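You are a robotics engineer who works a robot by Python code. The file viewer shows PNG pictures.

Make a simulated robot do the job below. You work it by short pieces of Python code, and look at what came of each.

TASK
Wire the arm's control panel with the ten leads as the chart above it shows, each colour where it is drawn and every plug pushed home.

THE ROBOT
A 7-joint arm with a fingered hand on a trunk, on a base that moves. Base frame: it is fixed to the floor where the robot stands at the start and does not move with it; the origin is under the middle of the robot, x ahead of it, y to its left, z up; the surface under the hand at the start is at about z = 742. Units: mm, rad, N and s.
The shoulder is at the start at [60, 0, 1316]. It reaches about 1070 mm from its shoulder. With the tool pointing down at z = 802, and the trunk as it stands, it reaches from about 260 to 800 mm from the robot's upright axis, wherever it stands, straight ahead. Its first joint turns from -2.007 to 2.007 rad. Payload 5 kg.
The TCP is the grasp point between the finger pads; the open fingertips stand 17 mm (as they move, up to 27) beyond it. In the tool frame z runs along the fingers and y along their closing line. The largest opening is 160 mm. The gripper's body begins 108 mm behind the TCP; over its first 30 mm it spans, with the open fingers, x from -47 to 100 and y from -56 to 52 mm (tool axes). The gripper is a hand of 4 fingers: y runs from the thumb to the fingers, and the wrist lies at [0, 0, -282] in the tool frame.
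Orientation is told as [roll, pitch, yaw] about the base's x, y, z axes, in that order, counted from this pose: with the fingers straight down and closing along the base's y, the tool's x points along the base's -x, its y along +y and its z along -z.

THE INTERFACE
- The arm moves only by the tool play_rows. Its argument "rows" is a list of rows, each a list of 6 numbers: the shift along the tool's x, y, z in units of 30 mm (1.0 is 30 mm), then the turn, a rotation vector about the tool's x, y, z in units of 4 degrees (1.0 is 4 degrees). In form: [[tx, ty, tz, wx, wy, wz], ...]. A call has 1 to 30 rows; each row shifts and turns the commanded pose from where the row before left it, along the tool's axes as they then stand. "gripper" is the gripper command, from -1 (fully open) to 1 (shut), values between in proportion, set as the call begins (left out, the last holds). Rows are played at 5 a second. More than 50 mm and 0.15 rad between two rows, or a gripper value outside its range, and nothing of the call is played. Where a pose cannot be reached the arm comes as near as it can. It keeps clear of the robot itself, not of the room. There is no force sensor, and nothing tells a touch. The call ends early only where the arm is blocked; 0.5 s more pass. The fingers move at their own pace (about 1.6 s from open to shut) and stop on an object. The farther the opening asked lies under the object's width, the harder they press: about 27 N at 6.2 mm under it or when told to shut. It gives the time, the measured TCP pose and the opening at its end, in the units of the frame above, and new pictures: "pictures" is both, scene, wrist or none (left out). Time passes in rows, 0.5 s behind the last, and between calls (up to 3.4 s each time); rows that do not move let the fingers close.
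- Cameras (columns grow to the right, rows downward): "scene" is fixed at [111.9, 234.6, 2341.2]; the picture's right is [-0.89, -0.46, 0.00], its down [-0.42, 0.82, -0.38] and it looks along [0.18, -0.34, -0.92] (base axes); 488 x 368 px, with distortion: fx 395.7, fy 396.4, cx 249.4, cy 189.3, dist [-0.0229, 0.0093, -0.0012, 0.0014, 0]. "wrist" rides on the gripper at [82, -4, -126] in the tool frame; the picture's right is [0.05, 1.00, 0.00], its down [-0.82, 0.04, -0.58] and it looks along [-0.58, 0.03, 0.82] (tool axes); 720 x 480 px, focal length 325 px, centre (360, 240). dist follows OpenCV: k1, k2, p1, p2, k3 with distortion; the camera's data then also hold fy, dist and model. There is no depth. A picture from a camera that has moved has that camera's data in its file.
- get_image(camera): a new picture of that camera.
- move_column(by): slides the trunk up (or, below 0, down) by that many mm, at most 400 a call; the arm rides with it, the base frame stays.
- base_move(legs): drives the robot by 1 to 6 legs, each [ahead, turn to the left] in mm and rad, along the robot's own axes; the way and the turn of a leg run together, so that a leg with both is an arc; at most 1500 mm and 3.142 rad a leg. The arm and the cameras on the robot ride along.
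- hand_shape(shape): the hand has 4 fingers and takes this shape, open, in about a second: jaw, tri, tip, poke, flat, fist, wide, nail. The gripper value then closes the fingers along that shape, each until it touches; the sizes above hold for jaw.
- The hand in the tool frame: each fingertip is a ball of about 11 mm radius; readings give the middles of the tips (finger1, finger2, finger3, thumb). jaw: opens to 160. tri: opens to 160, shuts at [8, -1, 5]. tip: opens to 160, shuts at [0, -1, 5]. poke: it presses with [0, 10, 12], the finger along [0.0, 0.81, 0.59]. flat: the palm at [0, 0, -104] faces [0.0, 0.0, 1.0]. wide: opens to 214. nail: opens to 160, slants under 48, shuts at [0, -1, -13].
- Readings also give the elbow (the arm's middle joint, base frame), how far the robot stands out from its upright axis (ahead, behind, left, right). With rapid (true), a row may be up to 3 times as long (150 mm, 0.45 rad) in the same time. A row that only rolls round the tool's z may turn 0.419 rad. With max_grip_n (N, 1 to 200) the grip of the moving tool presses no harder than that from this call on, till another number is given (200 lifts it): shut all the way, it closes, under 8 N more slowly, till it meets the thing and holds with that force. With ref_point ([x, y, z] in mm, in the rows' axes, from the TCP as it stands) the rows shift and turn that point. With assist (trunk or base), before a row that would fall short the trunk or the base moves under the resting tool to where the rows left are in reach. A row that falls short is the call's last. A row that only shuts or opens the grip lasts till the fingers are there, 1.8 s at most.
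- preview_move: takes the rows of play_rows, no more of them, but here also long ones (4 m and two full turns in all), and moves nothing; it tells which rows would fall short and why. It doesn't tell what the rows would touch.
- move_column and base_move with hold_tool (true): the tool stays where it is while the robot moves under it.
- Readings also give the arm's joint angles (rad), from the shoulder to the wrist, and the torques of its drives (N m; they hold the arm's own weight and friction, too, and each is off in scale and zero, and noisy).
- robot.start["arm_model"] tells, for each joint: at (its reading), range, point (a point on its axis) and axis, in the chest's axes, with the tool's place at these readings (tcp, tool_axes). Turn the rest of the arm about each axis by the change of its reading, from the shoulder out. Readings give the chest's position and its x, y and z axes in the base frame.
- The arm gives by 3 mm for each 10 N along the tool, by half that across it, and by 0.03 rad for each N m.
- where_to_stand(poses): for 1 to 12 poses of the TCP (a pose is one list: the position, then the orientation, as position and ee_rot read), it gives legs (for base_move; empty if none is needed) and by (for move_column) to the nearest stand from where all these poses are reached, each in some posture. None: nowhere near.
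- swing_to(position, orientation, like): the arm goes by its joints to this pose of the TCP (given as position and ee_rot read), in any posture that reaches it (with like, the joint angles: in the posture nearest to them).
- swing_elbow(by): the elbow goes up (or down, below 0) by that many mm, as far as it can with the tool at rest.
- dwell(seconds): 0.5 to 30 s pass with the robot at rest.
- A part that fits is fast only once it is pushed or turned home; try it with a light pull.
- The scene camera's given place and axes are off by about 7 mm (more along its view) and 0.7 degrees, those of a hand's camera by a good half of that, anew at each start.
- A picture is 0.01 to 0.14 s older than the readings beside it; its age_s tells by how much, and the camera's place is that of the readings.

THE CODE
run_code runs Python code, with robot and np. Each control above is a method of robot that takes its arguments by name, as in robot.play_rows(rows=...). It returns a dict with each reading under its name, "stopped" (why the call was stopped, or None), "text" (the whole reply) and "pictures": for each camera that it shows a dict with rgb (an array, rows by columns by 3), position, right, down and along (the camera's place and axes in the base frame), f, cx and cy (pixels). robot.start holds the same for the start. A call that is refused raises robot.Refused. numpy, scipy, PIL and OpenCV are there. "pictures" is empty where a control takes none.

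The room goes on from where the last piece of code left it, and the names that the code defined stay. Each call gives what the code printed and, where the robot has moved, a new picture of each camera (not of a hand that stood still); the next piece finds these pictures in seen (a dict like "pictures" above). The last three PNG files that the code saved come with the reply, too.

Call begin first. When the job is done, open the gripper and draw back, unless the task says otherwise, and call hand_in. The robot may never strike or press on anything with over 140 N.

Request:
begin()

```text
The code runs in /workdir/runs/start0.
clock: 0.0
position: [292.3, -461.0, 1295.4]
ee_rot: [0.001, 0.0, 0.0]
opening: 160.2
shape: jaw
fingertips: [[30.4, 90.4, 7.1], [-0.4, 89.9, 7.1], [-30.6, 89.6, 6.7], [-0.1, -91.5, 3.5]]
joint angles: [0.257, 0.438, -1.098, 1.688, -0.033, 1.508, 2.833]
joint torques: [1.26, -14.64, -5.03, -10.95, 0.16, -0.02, 0.11]
elbow: [225.7, -77.3, 1659.0]
trunk travel left (down, up): [-925.0, 65.0]
robot x, y, heading: [-0.6, -2.1, 0.0]
stands out: [353.0, 302.0, 345.0, 569.0]
chest position: [0.1, -0.8, 1315.8]
chest axes: [[1.0, 0.0, 0.0], [0.0, 1.0, 0.0001], [0.0, -0.0001, 1.0]]
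at 0 s; pictures: scene, wrist
```

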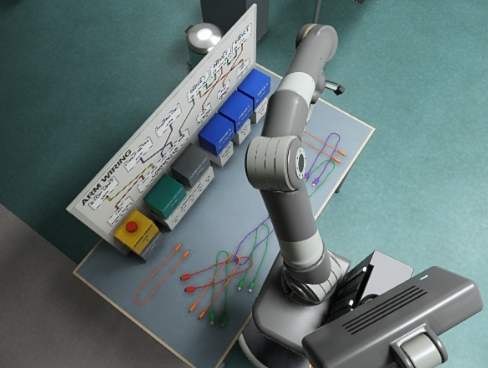

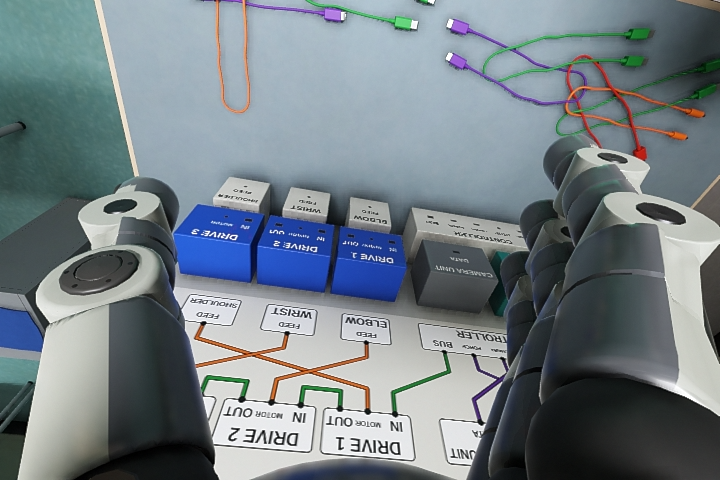

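```python
import numpy as np, cv2, json
from PIL import Image
s=robot.start
for k,v in s.items():
    if k not in('pictures','text'): print(k,v)
for c,p in s['pictures'].items():
    print(c,{k:v for k,v in p.items() if k!='rgb'})
Image.fromarray(s['pictures']['scene']['rgb']).resize((1464,1104),Image.LANCZOS).save('a.png')
Image.fromarray(s['pictures']['wrist']['rgb'][::-1,::-1]).resize((1440,960),Image.LANCZOS).save('b.png')
```

```text
stopped None
clock 0.0
position [292.3, -461.0, 1295.4]
ee_rot [0.001, 0.0, 0.0]
opening 160.2
shape jaw
fingertips [[30.4, 90.4, 7.1], [-0.4, 89.9, 7.1], [-30.6, 89.6, 6.7], [-0.1, -91.5, 3.5]]
joint angles [0.257, 0.438, -1.098, 1.688, -0.033, 1.508, 2.833]
joint torques [1.26, -14.64, -5.03, -10.95, 0.16, -0.02, 0.11]
elbow [225.7, -77.3, 1659.0]
trunk travel left (down, up) [-925.0, 65.0]
robot x, y, heading [-0.6, -2.1, 0.0]
stands out [353.0, 302.0, 345.0, 569.0]
chest position [0.1, -0.8, 1315.8]
chest axes [[1.0, 0.0, 0.0], [0.0, 1.0, 0.0001], [0.0, -0.0001, 1.0]]
arm_model {'at': [0.25604, 0.4372, -1.09834, 1.68756, -0.03316, 1.50814, 2.83302], 'range': [[-1.95477, 1.95477], [-0.31416, 2.70526], [-2.56563, 2.56563], [0.03491, 2.56563], [-2.86234, 2.86234], [-2.86234, 2.86234], [-3.00197, 3.00197]], 'point': [[60.0, 0.1, -99.9], [60.0, 0.1, 0.1], [107.5, -12.4, 105.2], [225.3, -79.6, 342.9], [257.8, -207.3, 340.3], [291.1, -460.4, 260.9], [291.1, -460.5, 190.9]], 'axis': [[0.0, -0.0001, -1.0], [0.2533, 0.9674, 0.0], [0.4096, -0.1072, 0.9059], [0.8956, 0.2359, -0.377], [0.1244, -0.9468, -0.2969], [0.8251, -0.2631, -0.5], [0.0001, -0.0003, -1.0]], 'slides': [False, False, False, False, False, False, False], 'tcp': [291.1, -460.5, -20.8], 'tool_axes': [[-1.0, -0.0001, -0.0001], [-0.0001, 1.0, -0.0003], [0.0001, -0.0003, -1.0]]}
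scene {'position': array([ 111.9,  234.6, 2341.2]), 'right': array([-0.8887, -0.4584,  0.    ]), 'down': array([-0.4235,  0.8211, -0.3828]), 'along': array([ 0.1755, -0.3402, -0.9238]), 'f': 395.7, 'cx': 249.4, 'cy': 189.3, 'fy': 396.4, 'dist': array([-0.0229,  0.0093, -0.0012,  0.0014,  0.    ]), 'model': 'radial', 'age_s': 0.115}
wrist {'position': array([ 209.3, -464.2, 1420.1]), 'right': array([-5.180e-02,  9.987e-01, -7.000e-04]), 'down': array([0.8159, 0.0428, 0.5766]), 'along': array([ 0.5758,  0.0293, -0.8171]), 'f': 325.1, 'cx': 360.0, 'cy': 240.0, 'age_s': 0.117}
at 0 s; pictures: a.png, b.png
```

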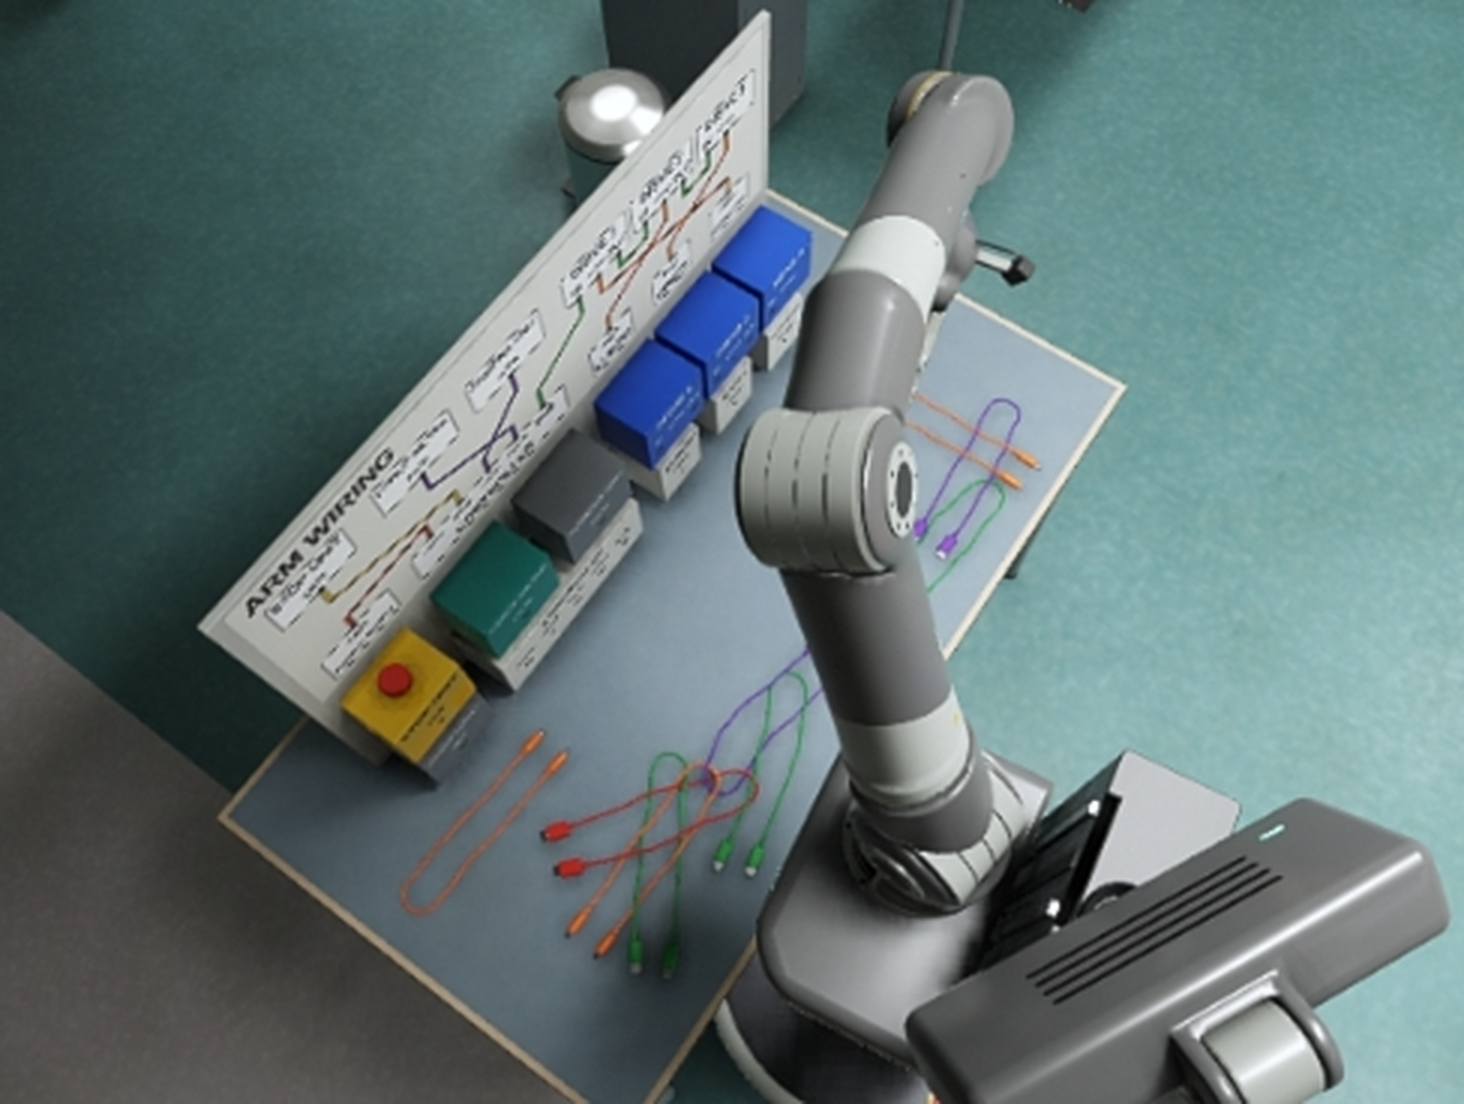

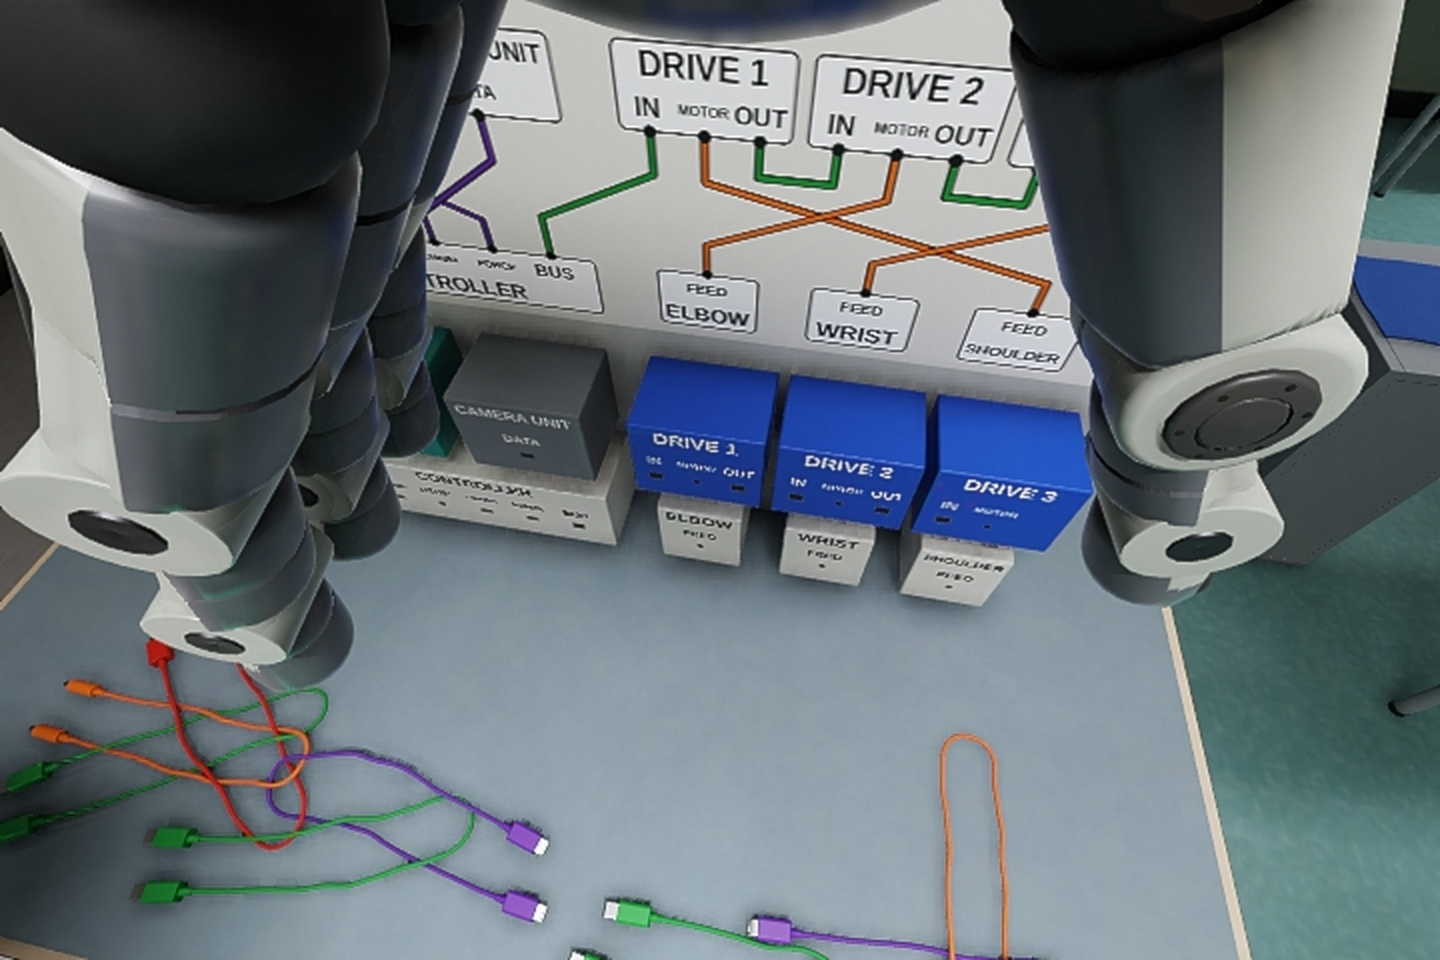

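```python
from scipy.spatial.transform import Rotation as Rot
R0=np.diag([-1.,1,-1])
def rpy2R(e): return Rot.from_euler('xyz',e).as_matrix()@R0
def R2rpy(R): return Rot.from_matrix(R@R0).as_euler('xyz')
def ray(p,u,v):
    fy=p.get('fy',p['f'])
    if 'dist' in p:
        K=np.array([[p['f'],0,p['cx']],[0,fy,p['cy']],[0,0,1]])
        x,y=cv2.undistortPoints(np.array([[[u,v]]],float),K,np.array(p['dist']))[0,0]
    else: x,y=(u-p['cx'])/p['f'],(v-p['cy'])/fy
    d=x*np.array(p['right'])+y*np.array(p['down'])+np.array(p['along'])
    return np.array(p['position'],float),d/np.linalg.norm(d)
def onplane(p,u,v,val,ax=2):
    o,d=ray(p,u,v); return o+d*(val-o[ax])/d[ax]
def proj(p,X):
    X=np.asarray(X,float)-p['position']
    x,y,z=X@p['right'],X@p['down'],X@p['along']
    return np.stack([p['cx']+p['f']*x/z,p['cy']+p.get('fy',p['f'])*y/z],-1)
def tri(obs):
    A=np.zeros((3,3));b=np.zeros(3)
    for p,u,v in obs:
        o,d=ray(p,u,v);M=np.eye(3)-np.outer(d,d);A+=M;b+=M@o
    X=np.linalg.solve(A,b)
    return X,[np.round(proj(p,X)-[u,v],1) for p,u,v in obs]
sc=s['pictures']['scene'];w=s['pictures']['wrist']
np.set_printoptions(precision=2,suppress=True,linewidth=160)
for n,(u,v) in dict(c1=(220,818),c2=(1125,385),c3=(770,188),e=(950,660),e2=(660,1090),red1=(555,830),red2=(568,868),o1=(533,742),o2=(555,762),o3=(578,920),o4=(606,942),g1=(637,955),g2=(670,958),g3=(723,855),g4=(755,858),p1=(920,530),p2=(946,545),o5=(1028,460),o6=(1010,480),box=(437,783),ctl=(515,692),elb=(665,500),sh=(770,370)).items():
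    print(n,onplane(sc,u/3,v/3,742))
for n,(u,v) in dict(elb=(740,565),sh=(980,605),ctl=(615,545),p=(527,838),g=(630,912)).items():
    print(n,onplane(w,719.5-u/2,479.5-v/2,742))
print(s['text'])
```

```text
c1 [882.32 297.37 742.  ]
c2 [  34.85 -897.32  742.  ]
c3 [ 700.02 -984.97  742.  ]
e [  97.75 -359.95  742.  ]
e2 [192.5 317.8 742. ]
red1 [471.87 101.68 742.  ]
red2 [431.01 136.77 742.  ]
o1 [560.42  12.05 742.  ]
o2 [519.15  22.12 742.  ]
o3 [385.65 188.21 742.  ]
o4 [339.55 195.3  742.  ]
g1 [296.05 190.87 742.  ]
g2 [256.5  174.53 742.  ]
g3 [256.65  27.34 742.  ]
g4 [217.11  11.32 742.  ]
p1 [ 217.85 -524.42  742.  ]
p2 [ 173.99 -519.87  742.  ]
o5 [ 119.84 -705.67  742.  ]
o6 [ 131.16 -661.8   742.  ]
box [647.18 121.22 742.  ]
ctl [619.9  -37.58 742.  ]
elb [ 576.43 -394.74  742.  ]
sh [ 538.96 -667.62  742.  ]
elb [ 565.72 -470.74  742.  ]
sh [ 529.51 -741.62  742.  ]
ctl [ 584.61 -321.19  742.  ]
p [ 274.99 -284.73  742.  ]
g [ 223.62 -386.58  742.  ]
clock: 0.0
position: [292.3, -461.0, 1295.4]
ee_rot: [0.001, 0.0, 0.0]
opening: 160.2
shape: jaw
fingertips: [[30.4, 90.4, 7.1], [-0.4, 89.9, 7.1], [-30.6, 89.6, 6.7], [-0.1, -91.5, 3.5]]
joint angles: [0.257, 0.438, -1.098, 1.688, -0.033, 1.508, 2.833]
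joint torques: [1.26, -14.64, -5.03, -10.95, 0.16, -0.02, 0.11]
elbow: [225.7, -77.3, 1659.0]
trunk travel left (down, up): [-925.0, 65.0]
robot x, y, heading: [-0.6, -2.1, 0.0]
stands out: [353.0, 302.0, 345.0, 569.0]
chest position: [0.1, -0.8, 1315.8]
chest axes: [[1.0, 0.0, 0.0], [0.0, 1.0, 0.0001], [0.0, -0.0001, 1.0]]
at 0 s; pictures: none, as the robot has not moved
```

```python
import time, pickle
S={'r':s}
LOG=[]
def upd(r):
    S['r']=r
    return r
def cur():
    r=S['r']; return np.array(r['position'],float), rpy2R(r['ee_rot'])
def mkrows(p0,Ra,p1,Rb,step=30.,astep=0.12,nmin=1):
    p0=np.array(p0,float);p1=np.array(p1,float)
    rv=Rot.from_matrix(Ra.T@Rb).as_rotvec()
    n=int(max(nmin,np.ceil(np.linalg.norm(p1-p0)/step),np.ceil(np.linalg.norm(rv)/astep)))
    rows=[];R=Ra.copy();dR=Rot.from_rotvec(rv/n).as_matrix()
    for i in range(n):
        rows.append(list(R.T@(p1-p0)/n/30)+list(rv/n/np.radians(4)));R=R@dR
    return [[float(x) for x in r] for r in rows]
def play(rows,pictures='none',**kw):
    r=None
    for i in range(0,len(rows),30):
        last=i+30>=len(rows)
        r=upd(robot.play_rows(rows=rows[i:i+30],pictures=pictures if last else 'none',**kw))
        if r['stopped']: print('STOPPED',r['stopped']);break
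    return r
def goto(p1,Rb=None,step=30.,astep=0.12,pictures='none',**kw):
    p0,Ra=cur()
    if Rb is None: Rb=Ra
    return play(mkrows(p0,Ra,p1,Rb,step,astep),pictures,**kw)
def prev(p1,Rb):
    p0,Ra=cur()
    return robot.preview_move(rows=mkrows(p0,Ra,p1,Rb,100,0.3))['text']
def st():
    r=S['r'];print('pos',r['position'],'rot',r['ee_rot'],'open',r['opening'],'q',r['joint angles'],'t',r['clock'])
PICS={}
def snap(name,cam='wrist'):
    r=robot.get_image(camera=cam); p=r['pictures'][cam]
    p=dict(p); p['tcp'],p['R']=cur(); PICS[name]=p; return p
def save(p,fn,scale=2,flip=False,box=None):
    im=p['rgb']
    if box: im=im[box[1]:box[3],box[0]:box[2]]
    if flip: im=im[::-1,::-1]
    Image.fromarray(np.ascontiguousarray(im)).resize((int(im.shape[1]*scale),int(im.shape[0]*scale)),Image.BICUBIC).save(fn)
YAW=np.radians(-7.7)
print(prev([380,-150,1200],rpy2R([0,0,YAW])))
print(prev([400,100,1200],rpy2R([0,0,YAW])))
r=goto([380,-200,1250],rpy2R([0,0,YAW]));st()
print(r['text'])
save(snap('s1'),'a.png',2,True)
```

```text
every row is in reach
fingertips at the last pose, as now bent (base frame): [[361.0, -57.0, 1192.0], [391.0, -61.0, 1192.0], [421.0, -65.0, 1192.0], [367.0, -241.0, 1195.0]]
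every row is in reach
fingertips at the last pose, as now bent (base frame): [[381.0, 194.0, 1192.0], [411.0, 190.0, 1192.0], [440.0, 186.0, 1192.0], [386.0, 9.0, 1195.0]]
pos [378.2, -201.0, 1247.7] rot [-0.009, -0.005, -0.131] open 160.2 q [-0.728, 1.077, -1.939, 2.178, 0.365, 1.885, 2.702] t 2.5
clock: 2.5
position: [378.2, -201.0, 1247.7]
ee_rot: [-0.009, -0.005, -0.131]
opening: 160.2
shape: jaw
fingertips: [[30.1, 89.3, 5.8], [-0.3, 90.3, 6.5], [-30.2, 90.0, 6.5], [-0.1, -91.5, 3.5]]
joint angles: [-0.728, 1.077, -1.939, 2.178, 0.365, 1.885, 2.702]
joint torques: [1.04, -12.92, -10.2, -7.45, 0.11, 0.05, 0.13]
elbow: [336.8, 195.2, 1507.9]
joints allow a turn about the tool's z of: [1.222, -6.283]
trunk travel left (down, up): [-925.0, 65.0]
robot x, y, heading: [-0.6, -2.1, 0.0]
stands out: [444.0, 302.0, 345.0, 345.0]
chest position: [0.2, -0.1, 1316.0]
chest axes: [[1.0, 0.0, 0.0005], [0.0, 1.0, 0.0001], [-0.0005, -0.0001, 1.0]]
at 2 s; pictures: scene, wrist, a.png
```

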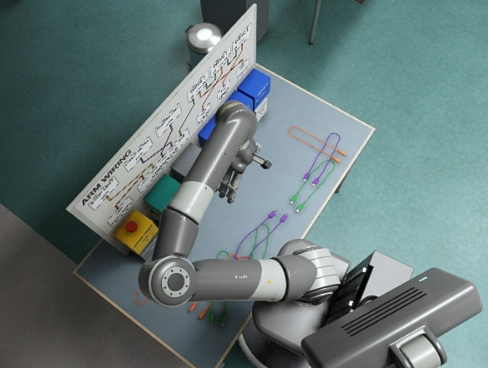

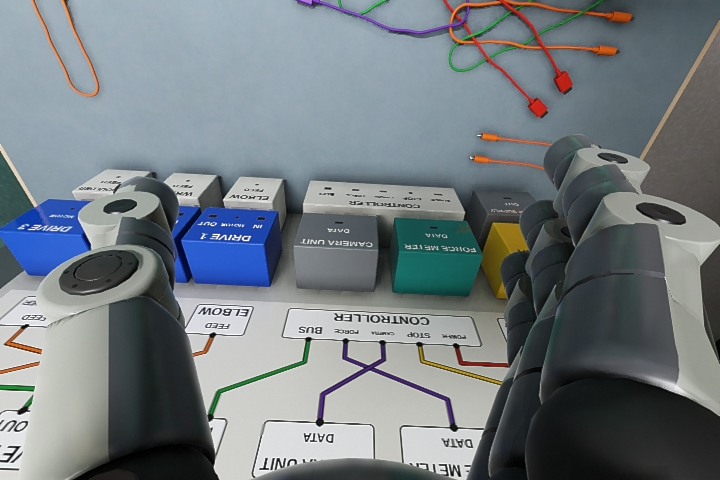

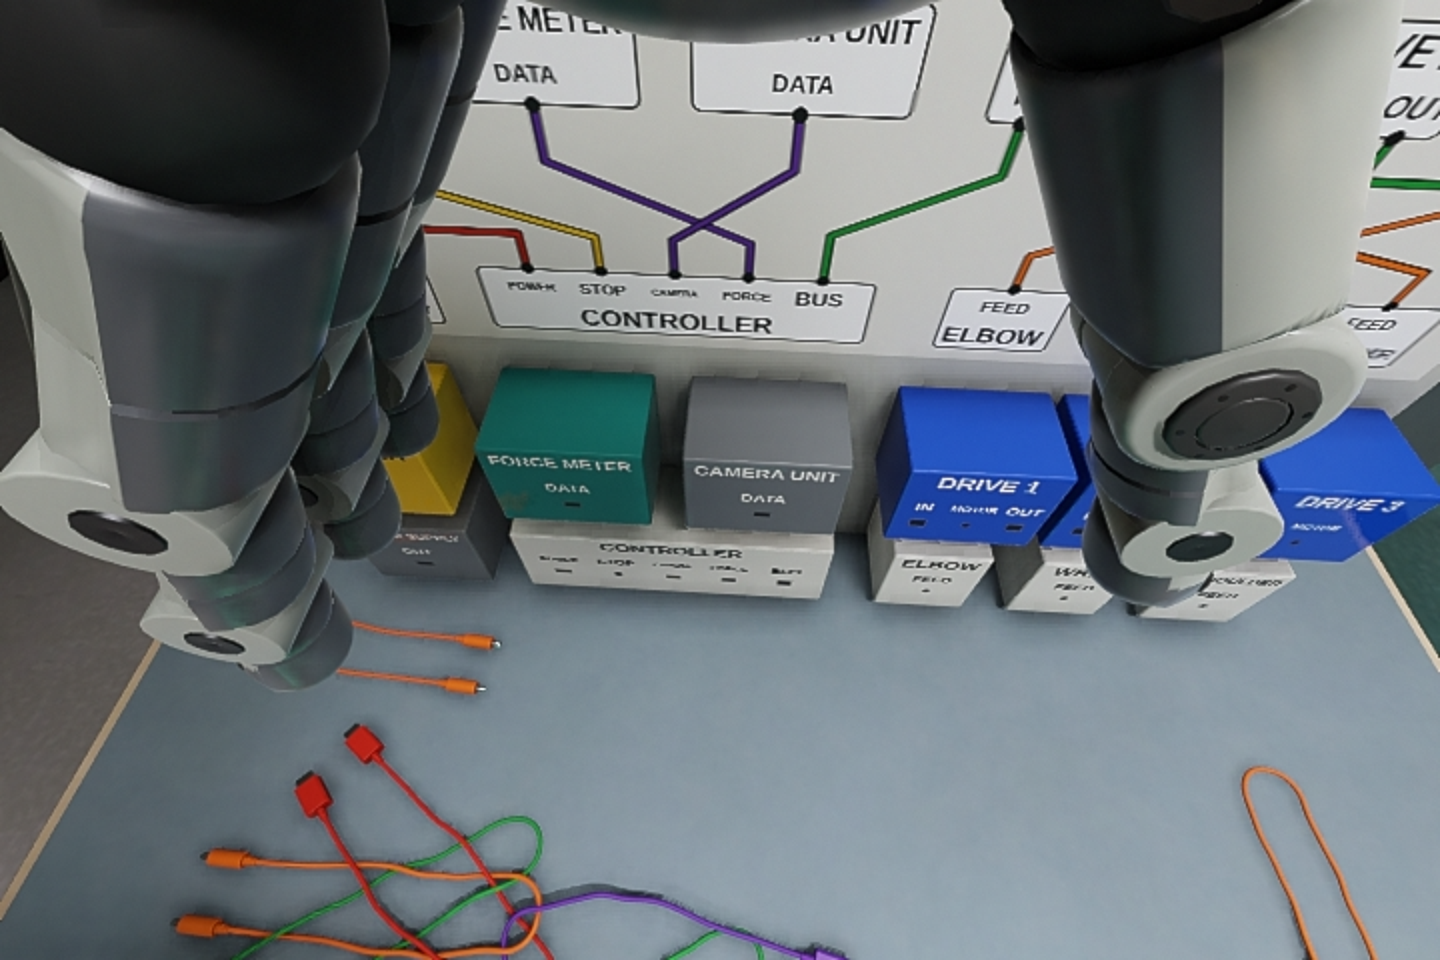

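```python
r=goto([400,120,1250],rpy2R([0,0,YAW]));st()
save(snap('s2'),'a.png',2,True)
print(prev([330,60,1150],rpy2R([0,0.5,YAW])))
r=goto([330,60,1150],rpy2R([0,0.5,YAW]));st()
save(snap('s3'),'b.png',2,True)
save(snap('sc1','scene'),'c.png',3)
```

```text
pos [403.9, 122.3, 1252.7] rot [-0.001, 0.009, -0.135] open 160.2 q [-1.433, 1.475, -2.124, 2.199, 0.119, 2.546, 2.948] t 5.2
every row is in reach
fingertips at the last pose, as now bent (base frame): [[312.0, 153.0, 1160.0], [338.0, 150.0, 1146.0], [364.0, 146.0, 1132.0], [314.0, -31.0, 1146.0]]
pos [327.2, 60.0, 1151.4] rot [0.018, 0.495, -0.131] open 160.2 q [-1.251, 1.4, -1.719, 2.243, 0.019, 2.443, 2.834] t 6.6
at 7 s; pictures: scene, wrist, a.png, b.png, c.png
```

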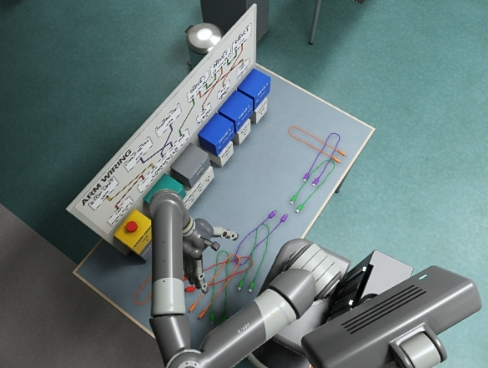

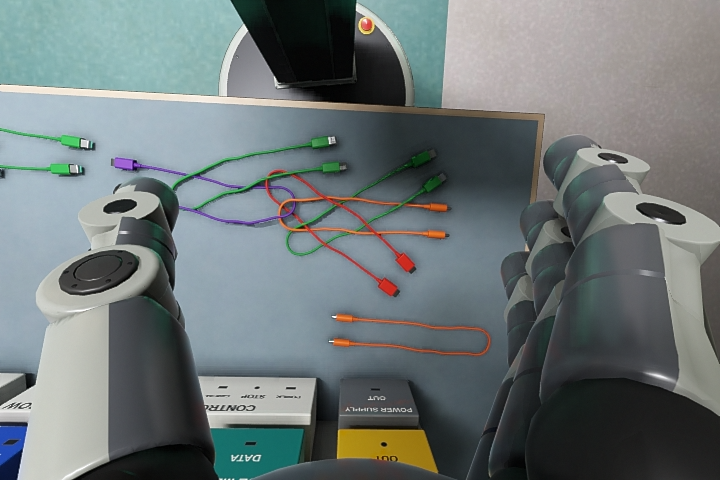

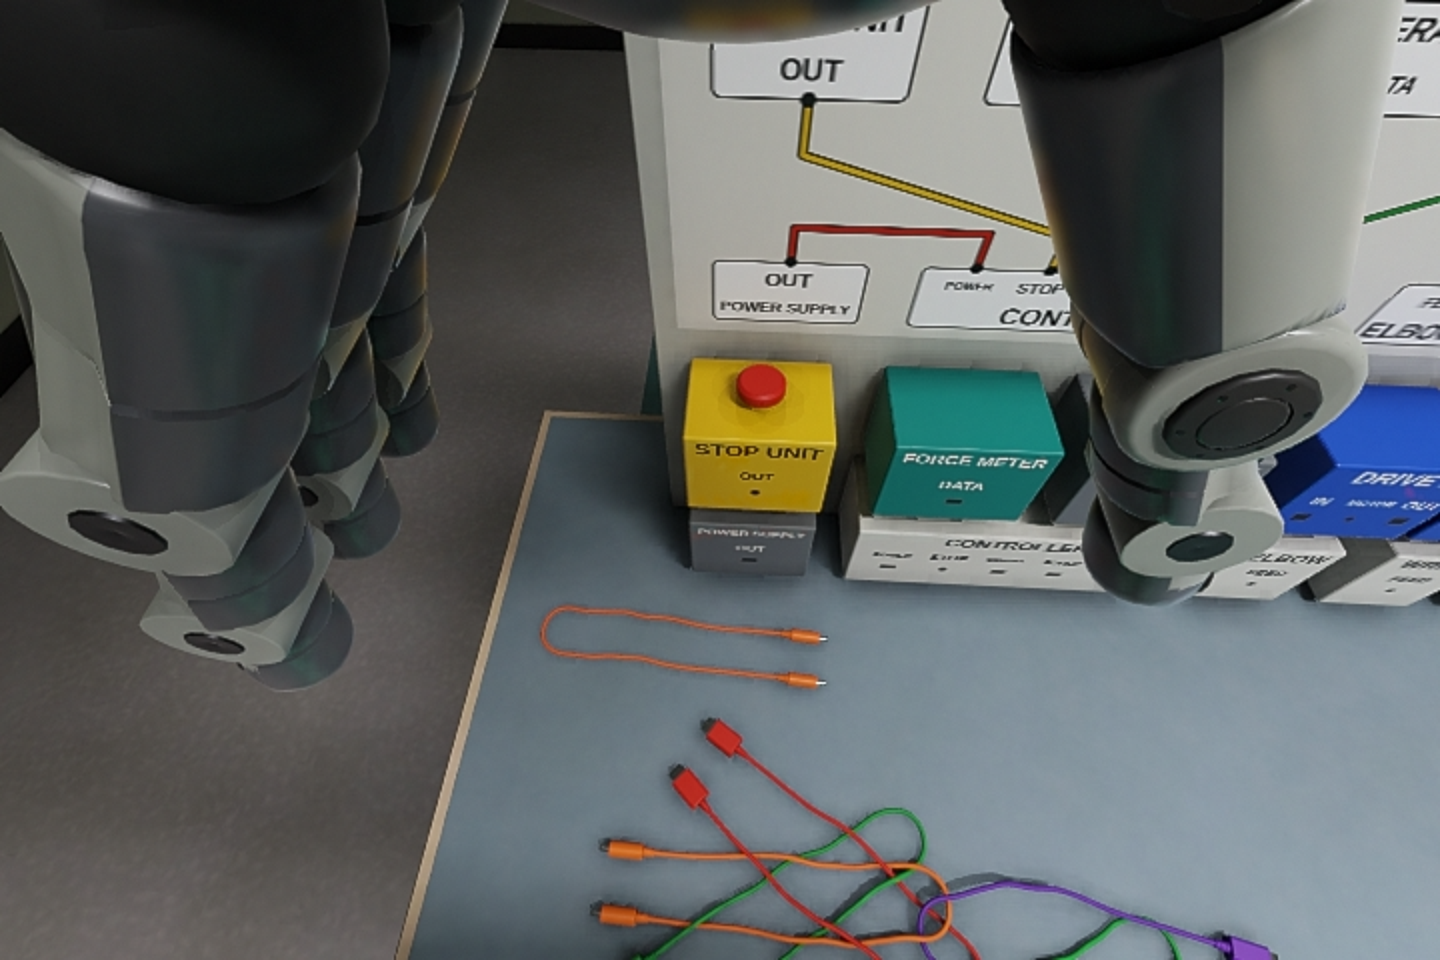

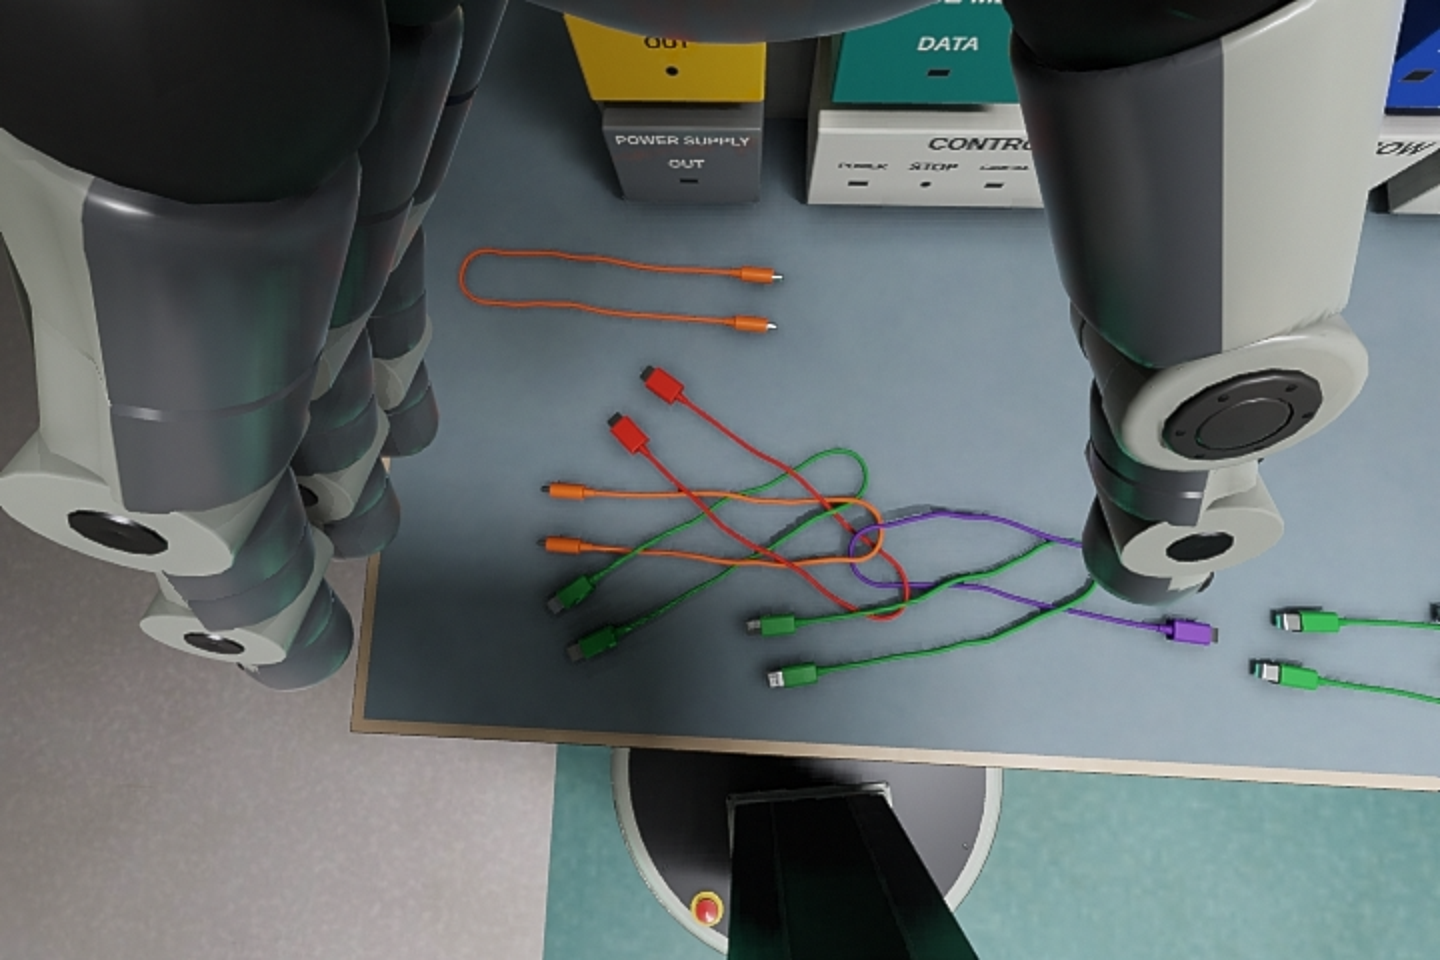

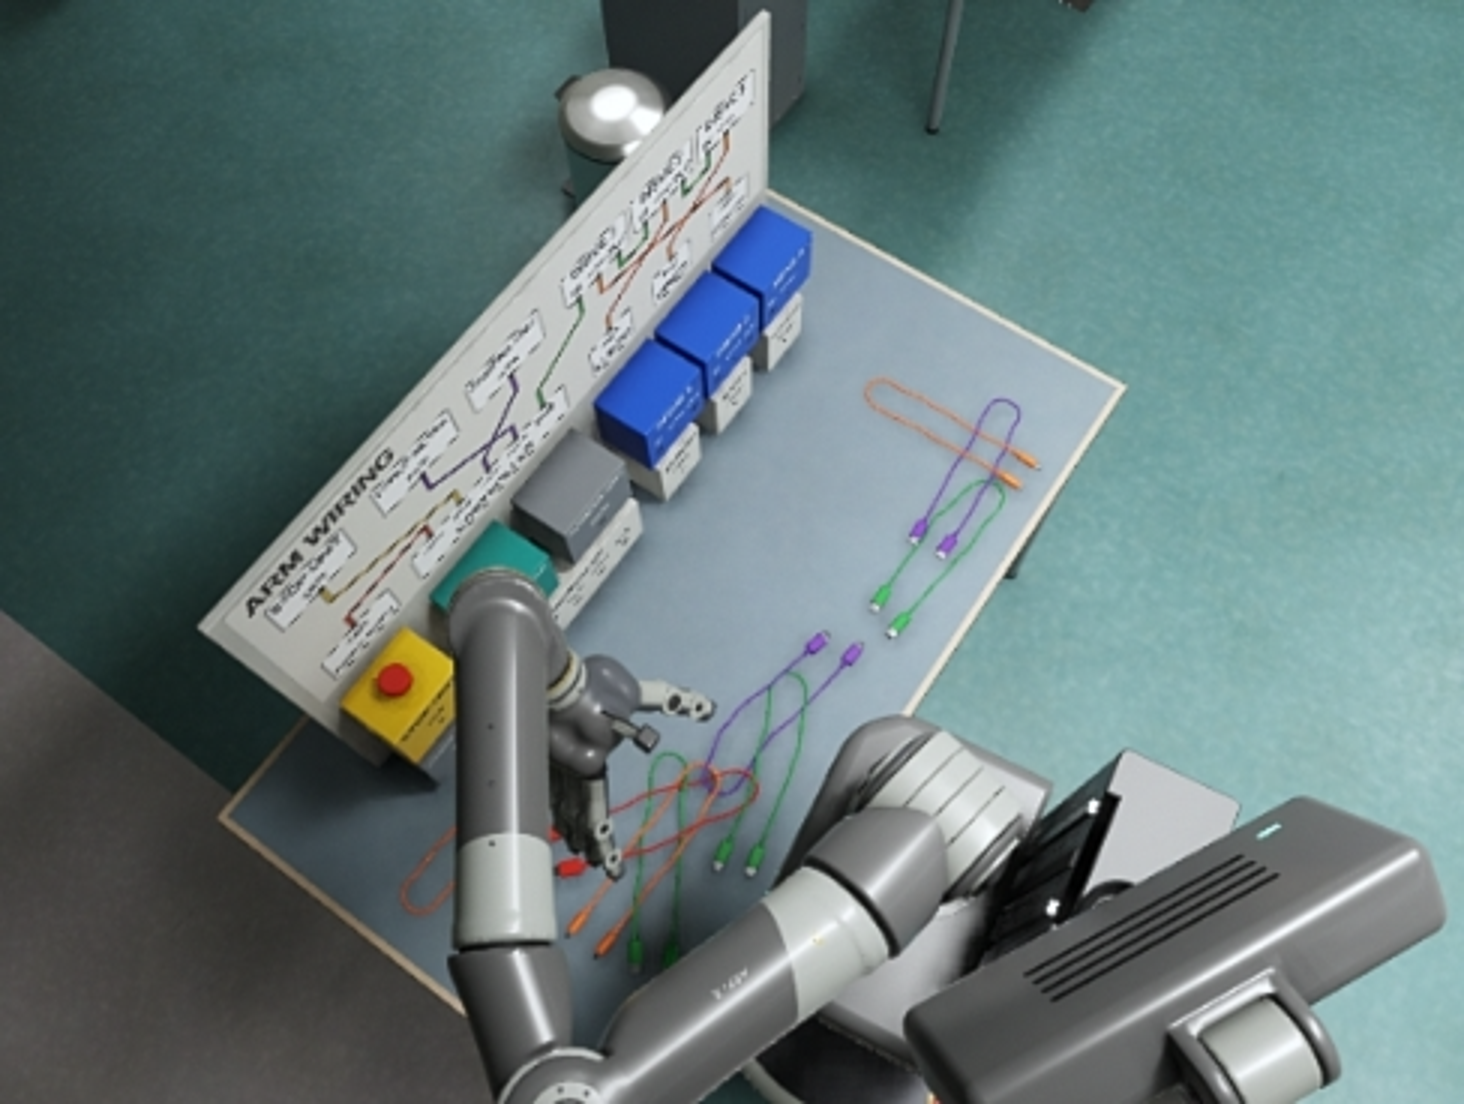

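```python
r=goto([330,60,960],rpy2R([0,0.5,YAW]));st()
save(snap('s4'),'a.png',2,True)
r=goto([330,-200,1000],rpy2R([0,0.5,YAW]));st()
save(snap('s5'),'b.png',2,True)
r=goto([300,-600,1100],rpy2R([0,0.5,YAW]));st()
save(snap('s6'),'c.png',2,True)
```

```text
pos [330.0, 59.3, 959.4] rot [-0.014, 0.506, -0.133] open 160.2 q [-1.264, 1.792, -1.389, 2.208, 0.545, 2.41, 2.897] t 8.8
pos [330.3, -202.0, 999.0] rot [0.008, 0.499, -0.137] open 160.2 q [-0.562, 1.772, -1.511, 2.075, 0.555, 2.119, 2.562] t 11.0
pos [299.7, -598.7, 1100.3] rot [0.007, 0.5, -0.132] open 160.2 q [0.527, 1.576, -1.662, 1.0, 0.387, 2.143, 2.522] t 14.3
at 14 s; pictures: scene, wrist, a.png, b.png, c.png
```

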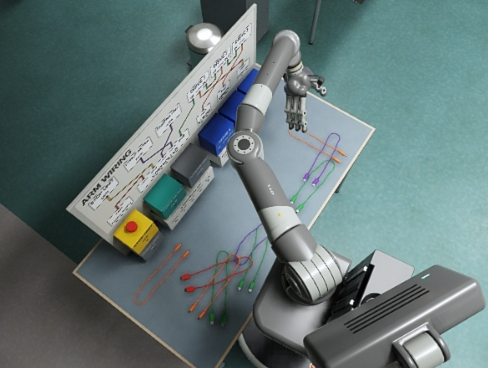

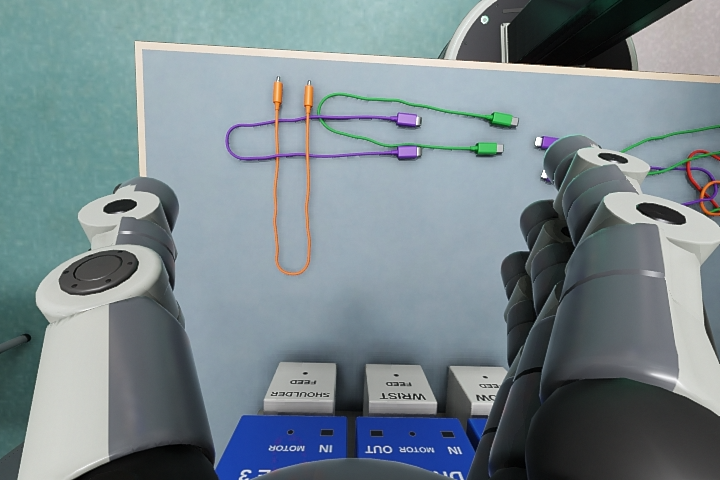

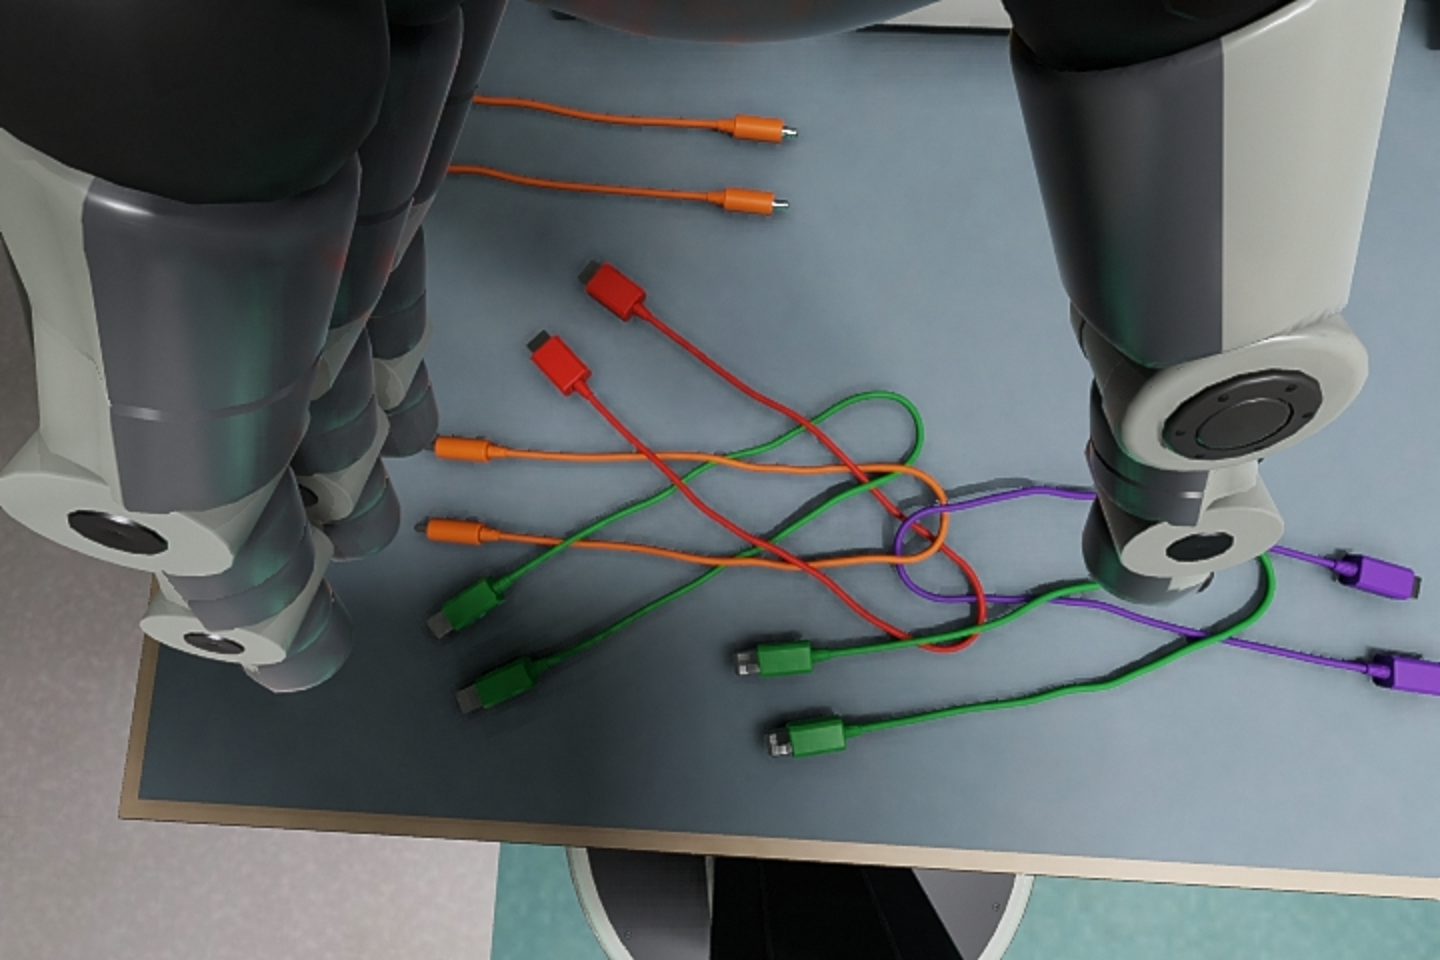

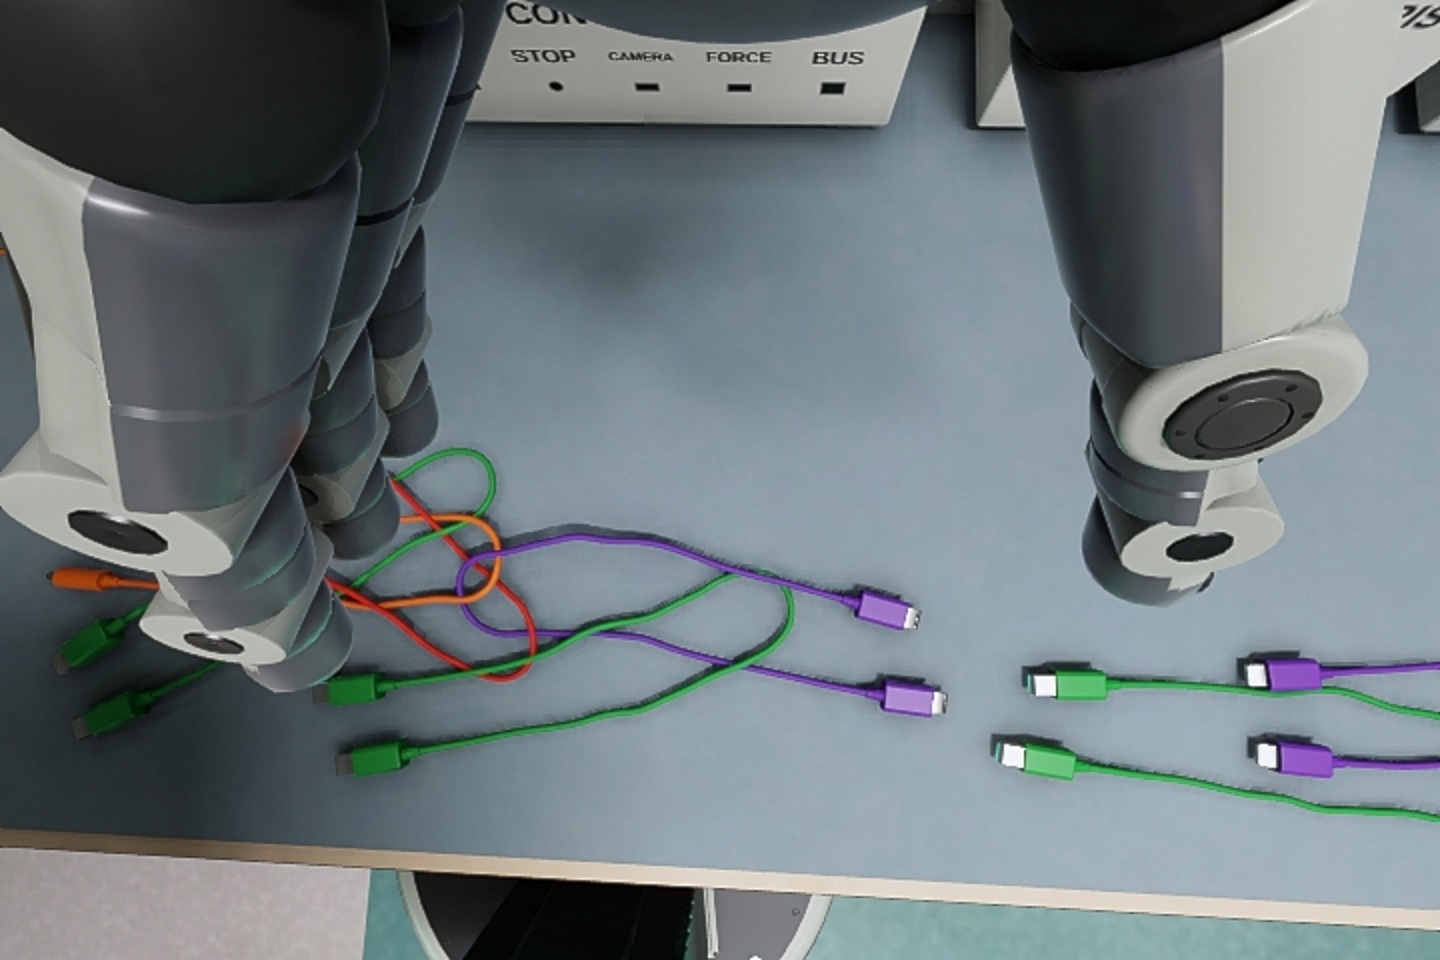

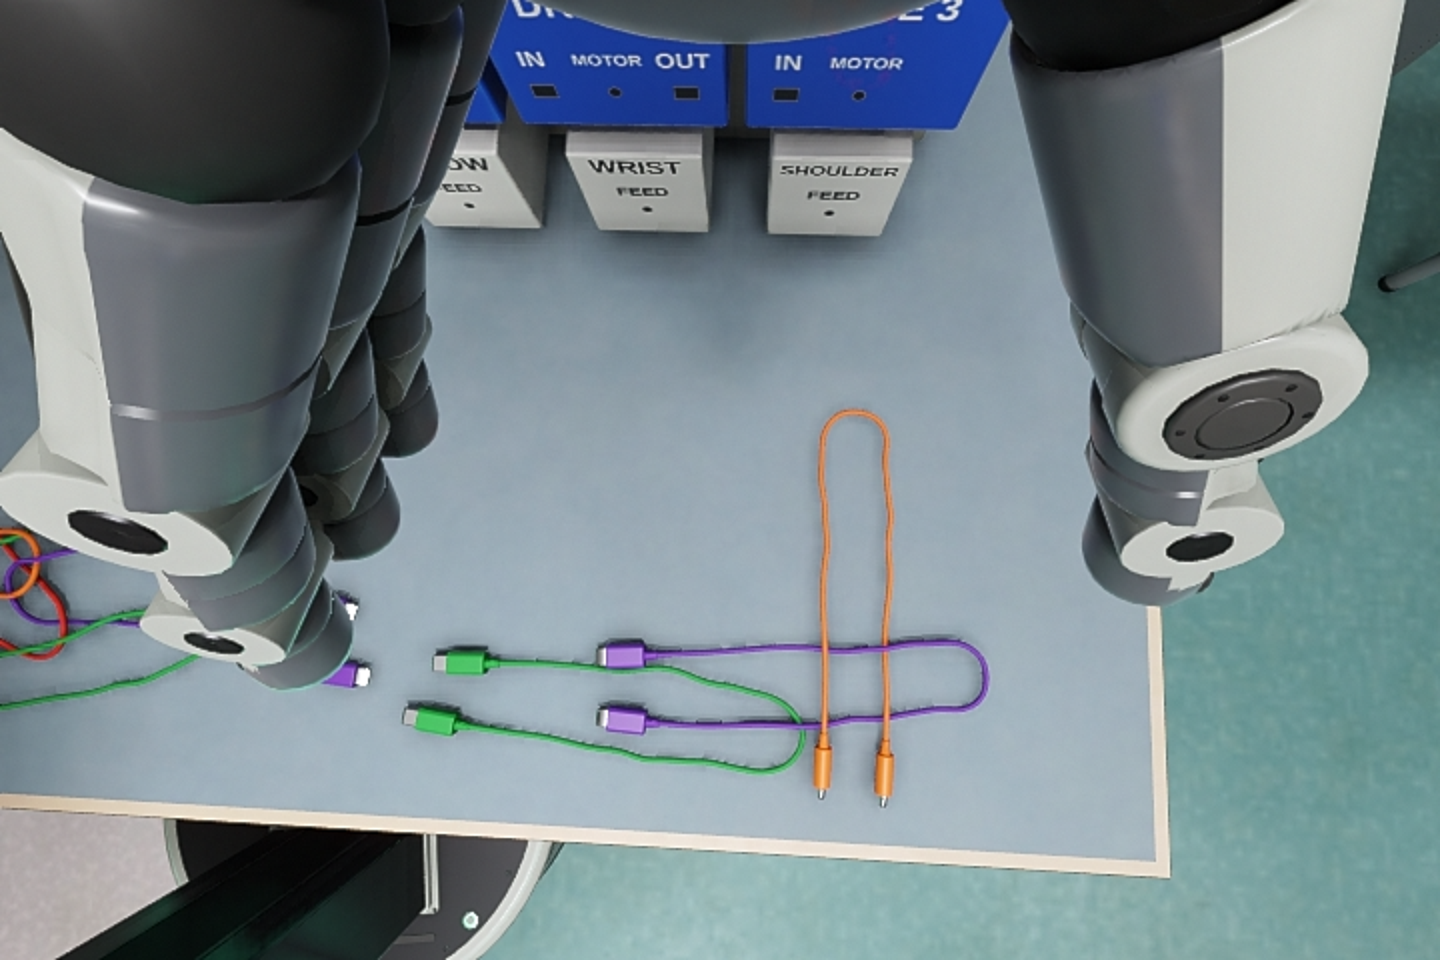

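```python
def F(u,v,sc=2): # coordinates in a flipped, enlarged picture -> raw pixel
    return 719-((u+.5)/sc-.5), 479-((v+.5)/sc-.5)
PICS['s0']=dict(w)
def T(*o): return tri([(PICS[n],*F(u,v)) for n,u,v in o])
print('stop',T(('s2',755,492),('s3',671,71)))
print('psu',T(('s2',749,560),('s3',688,181),('s1',425,563)))
print('cstop',T(('s2',942,569),('s3',925,184),('s1',618,574),('s5',556,86)))
print('bus',T(('s1',783,583),('s5',832,88),('s0',579,525)))
print('force',T(('s1',572,505),('s2',953,501),('s3',938,73)))
print('shoulder',T(('s0',948,586),('s6',828,212),('s1',1203,606)))
print('d3m',T(('s0',987,526),('s6',858,95),('s1',1295,541)))
print('chartdot',T(('s1',527,268),('s2',976,268)))
print('chartdot2',T(('s1',824,281),('s0',550,256)))
c=np.array([np.cos(YAW),np.sin(YAW),0])
X=T(('s1',527,268),('s2',976,268))[0]
for u,v in [(200,627),(768,10)]:
    o,d=ray(sc,u/3,v/3); print(o+d*((X-o)@c)/(d@c))
```

```text
stop (array([621.35,  74.34, 924.13]), [array([-0.5,  0.7]), array([ 0.6, -1.2])])
psu (array([632.43,  73.6 , 783.64]), [array([-0. ,  1.1]), array([-0.2, -1.5]), array([ 0.2, -0. ])])
cstop (array([ 605.98, -121.46,  786.14]), [array([-0.7,  1.6]), array([ 0.2, -1.3]), array([0.4, 0.9]), array([ 0.1, -2.9])])
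bus (array([ 581.54, -286.46,  790.53]), [array([-0.4,  1. ]), array([-0.2, -2.7]), array([0.5, 0.4])])
force (array([610.06, -96.66, 907.63]), [array([0.3, 0.5]), array([-0.4,  1.1]), array([ 0.5, -2.6])])
shoulder (array([ 526.35, -690.85,  792.15]), [array([0.4, 0.4]), array([-0.1, -2.7]), array([-0.2,  1.5])])
d3m (array([ 526.34, -690.38,  915.81]), [array([0.5, 0.6]), array([-0., -3.]), array([-0.5,  1.1])])
chartdot (array([ 702.84,  -89.36, 1076.68]), [array([-0. , -0.7]), array([-0.1,  0.7])])
chartdot2 (array([ 666.7 , -299.67, 1083.26]), [array([ 0. , -0.1]), array([0., 0.])])
[ 733.92  140.5  1307.31]
[ 609.51 -779.61 1313.67]
at 14 s; pictures: none, as the robot has not moved
```

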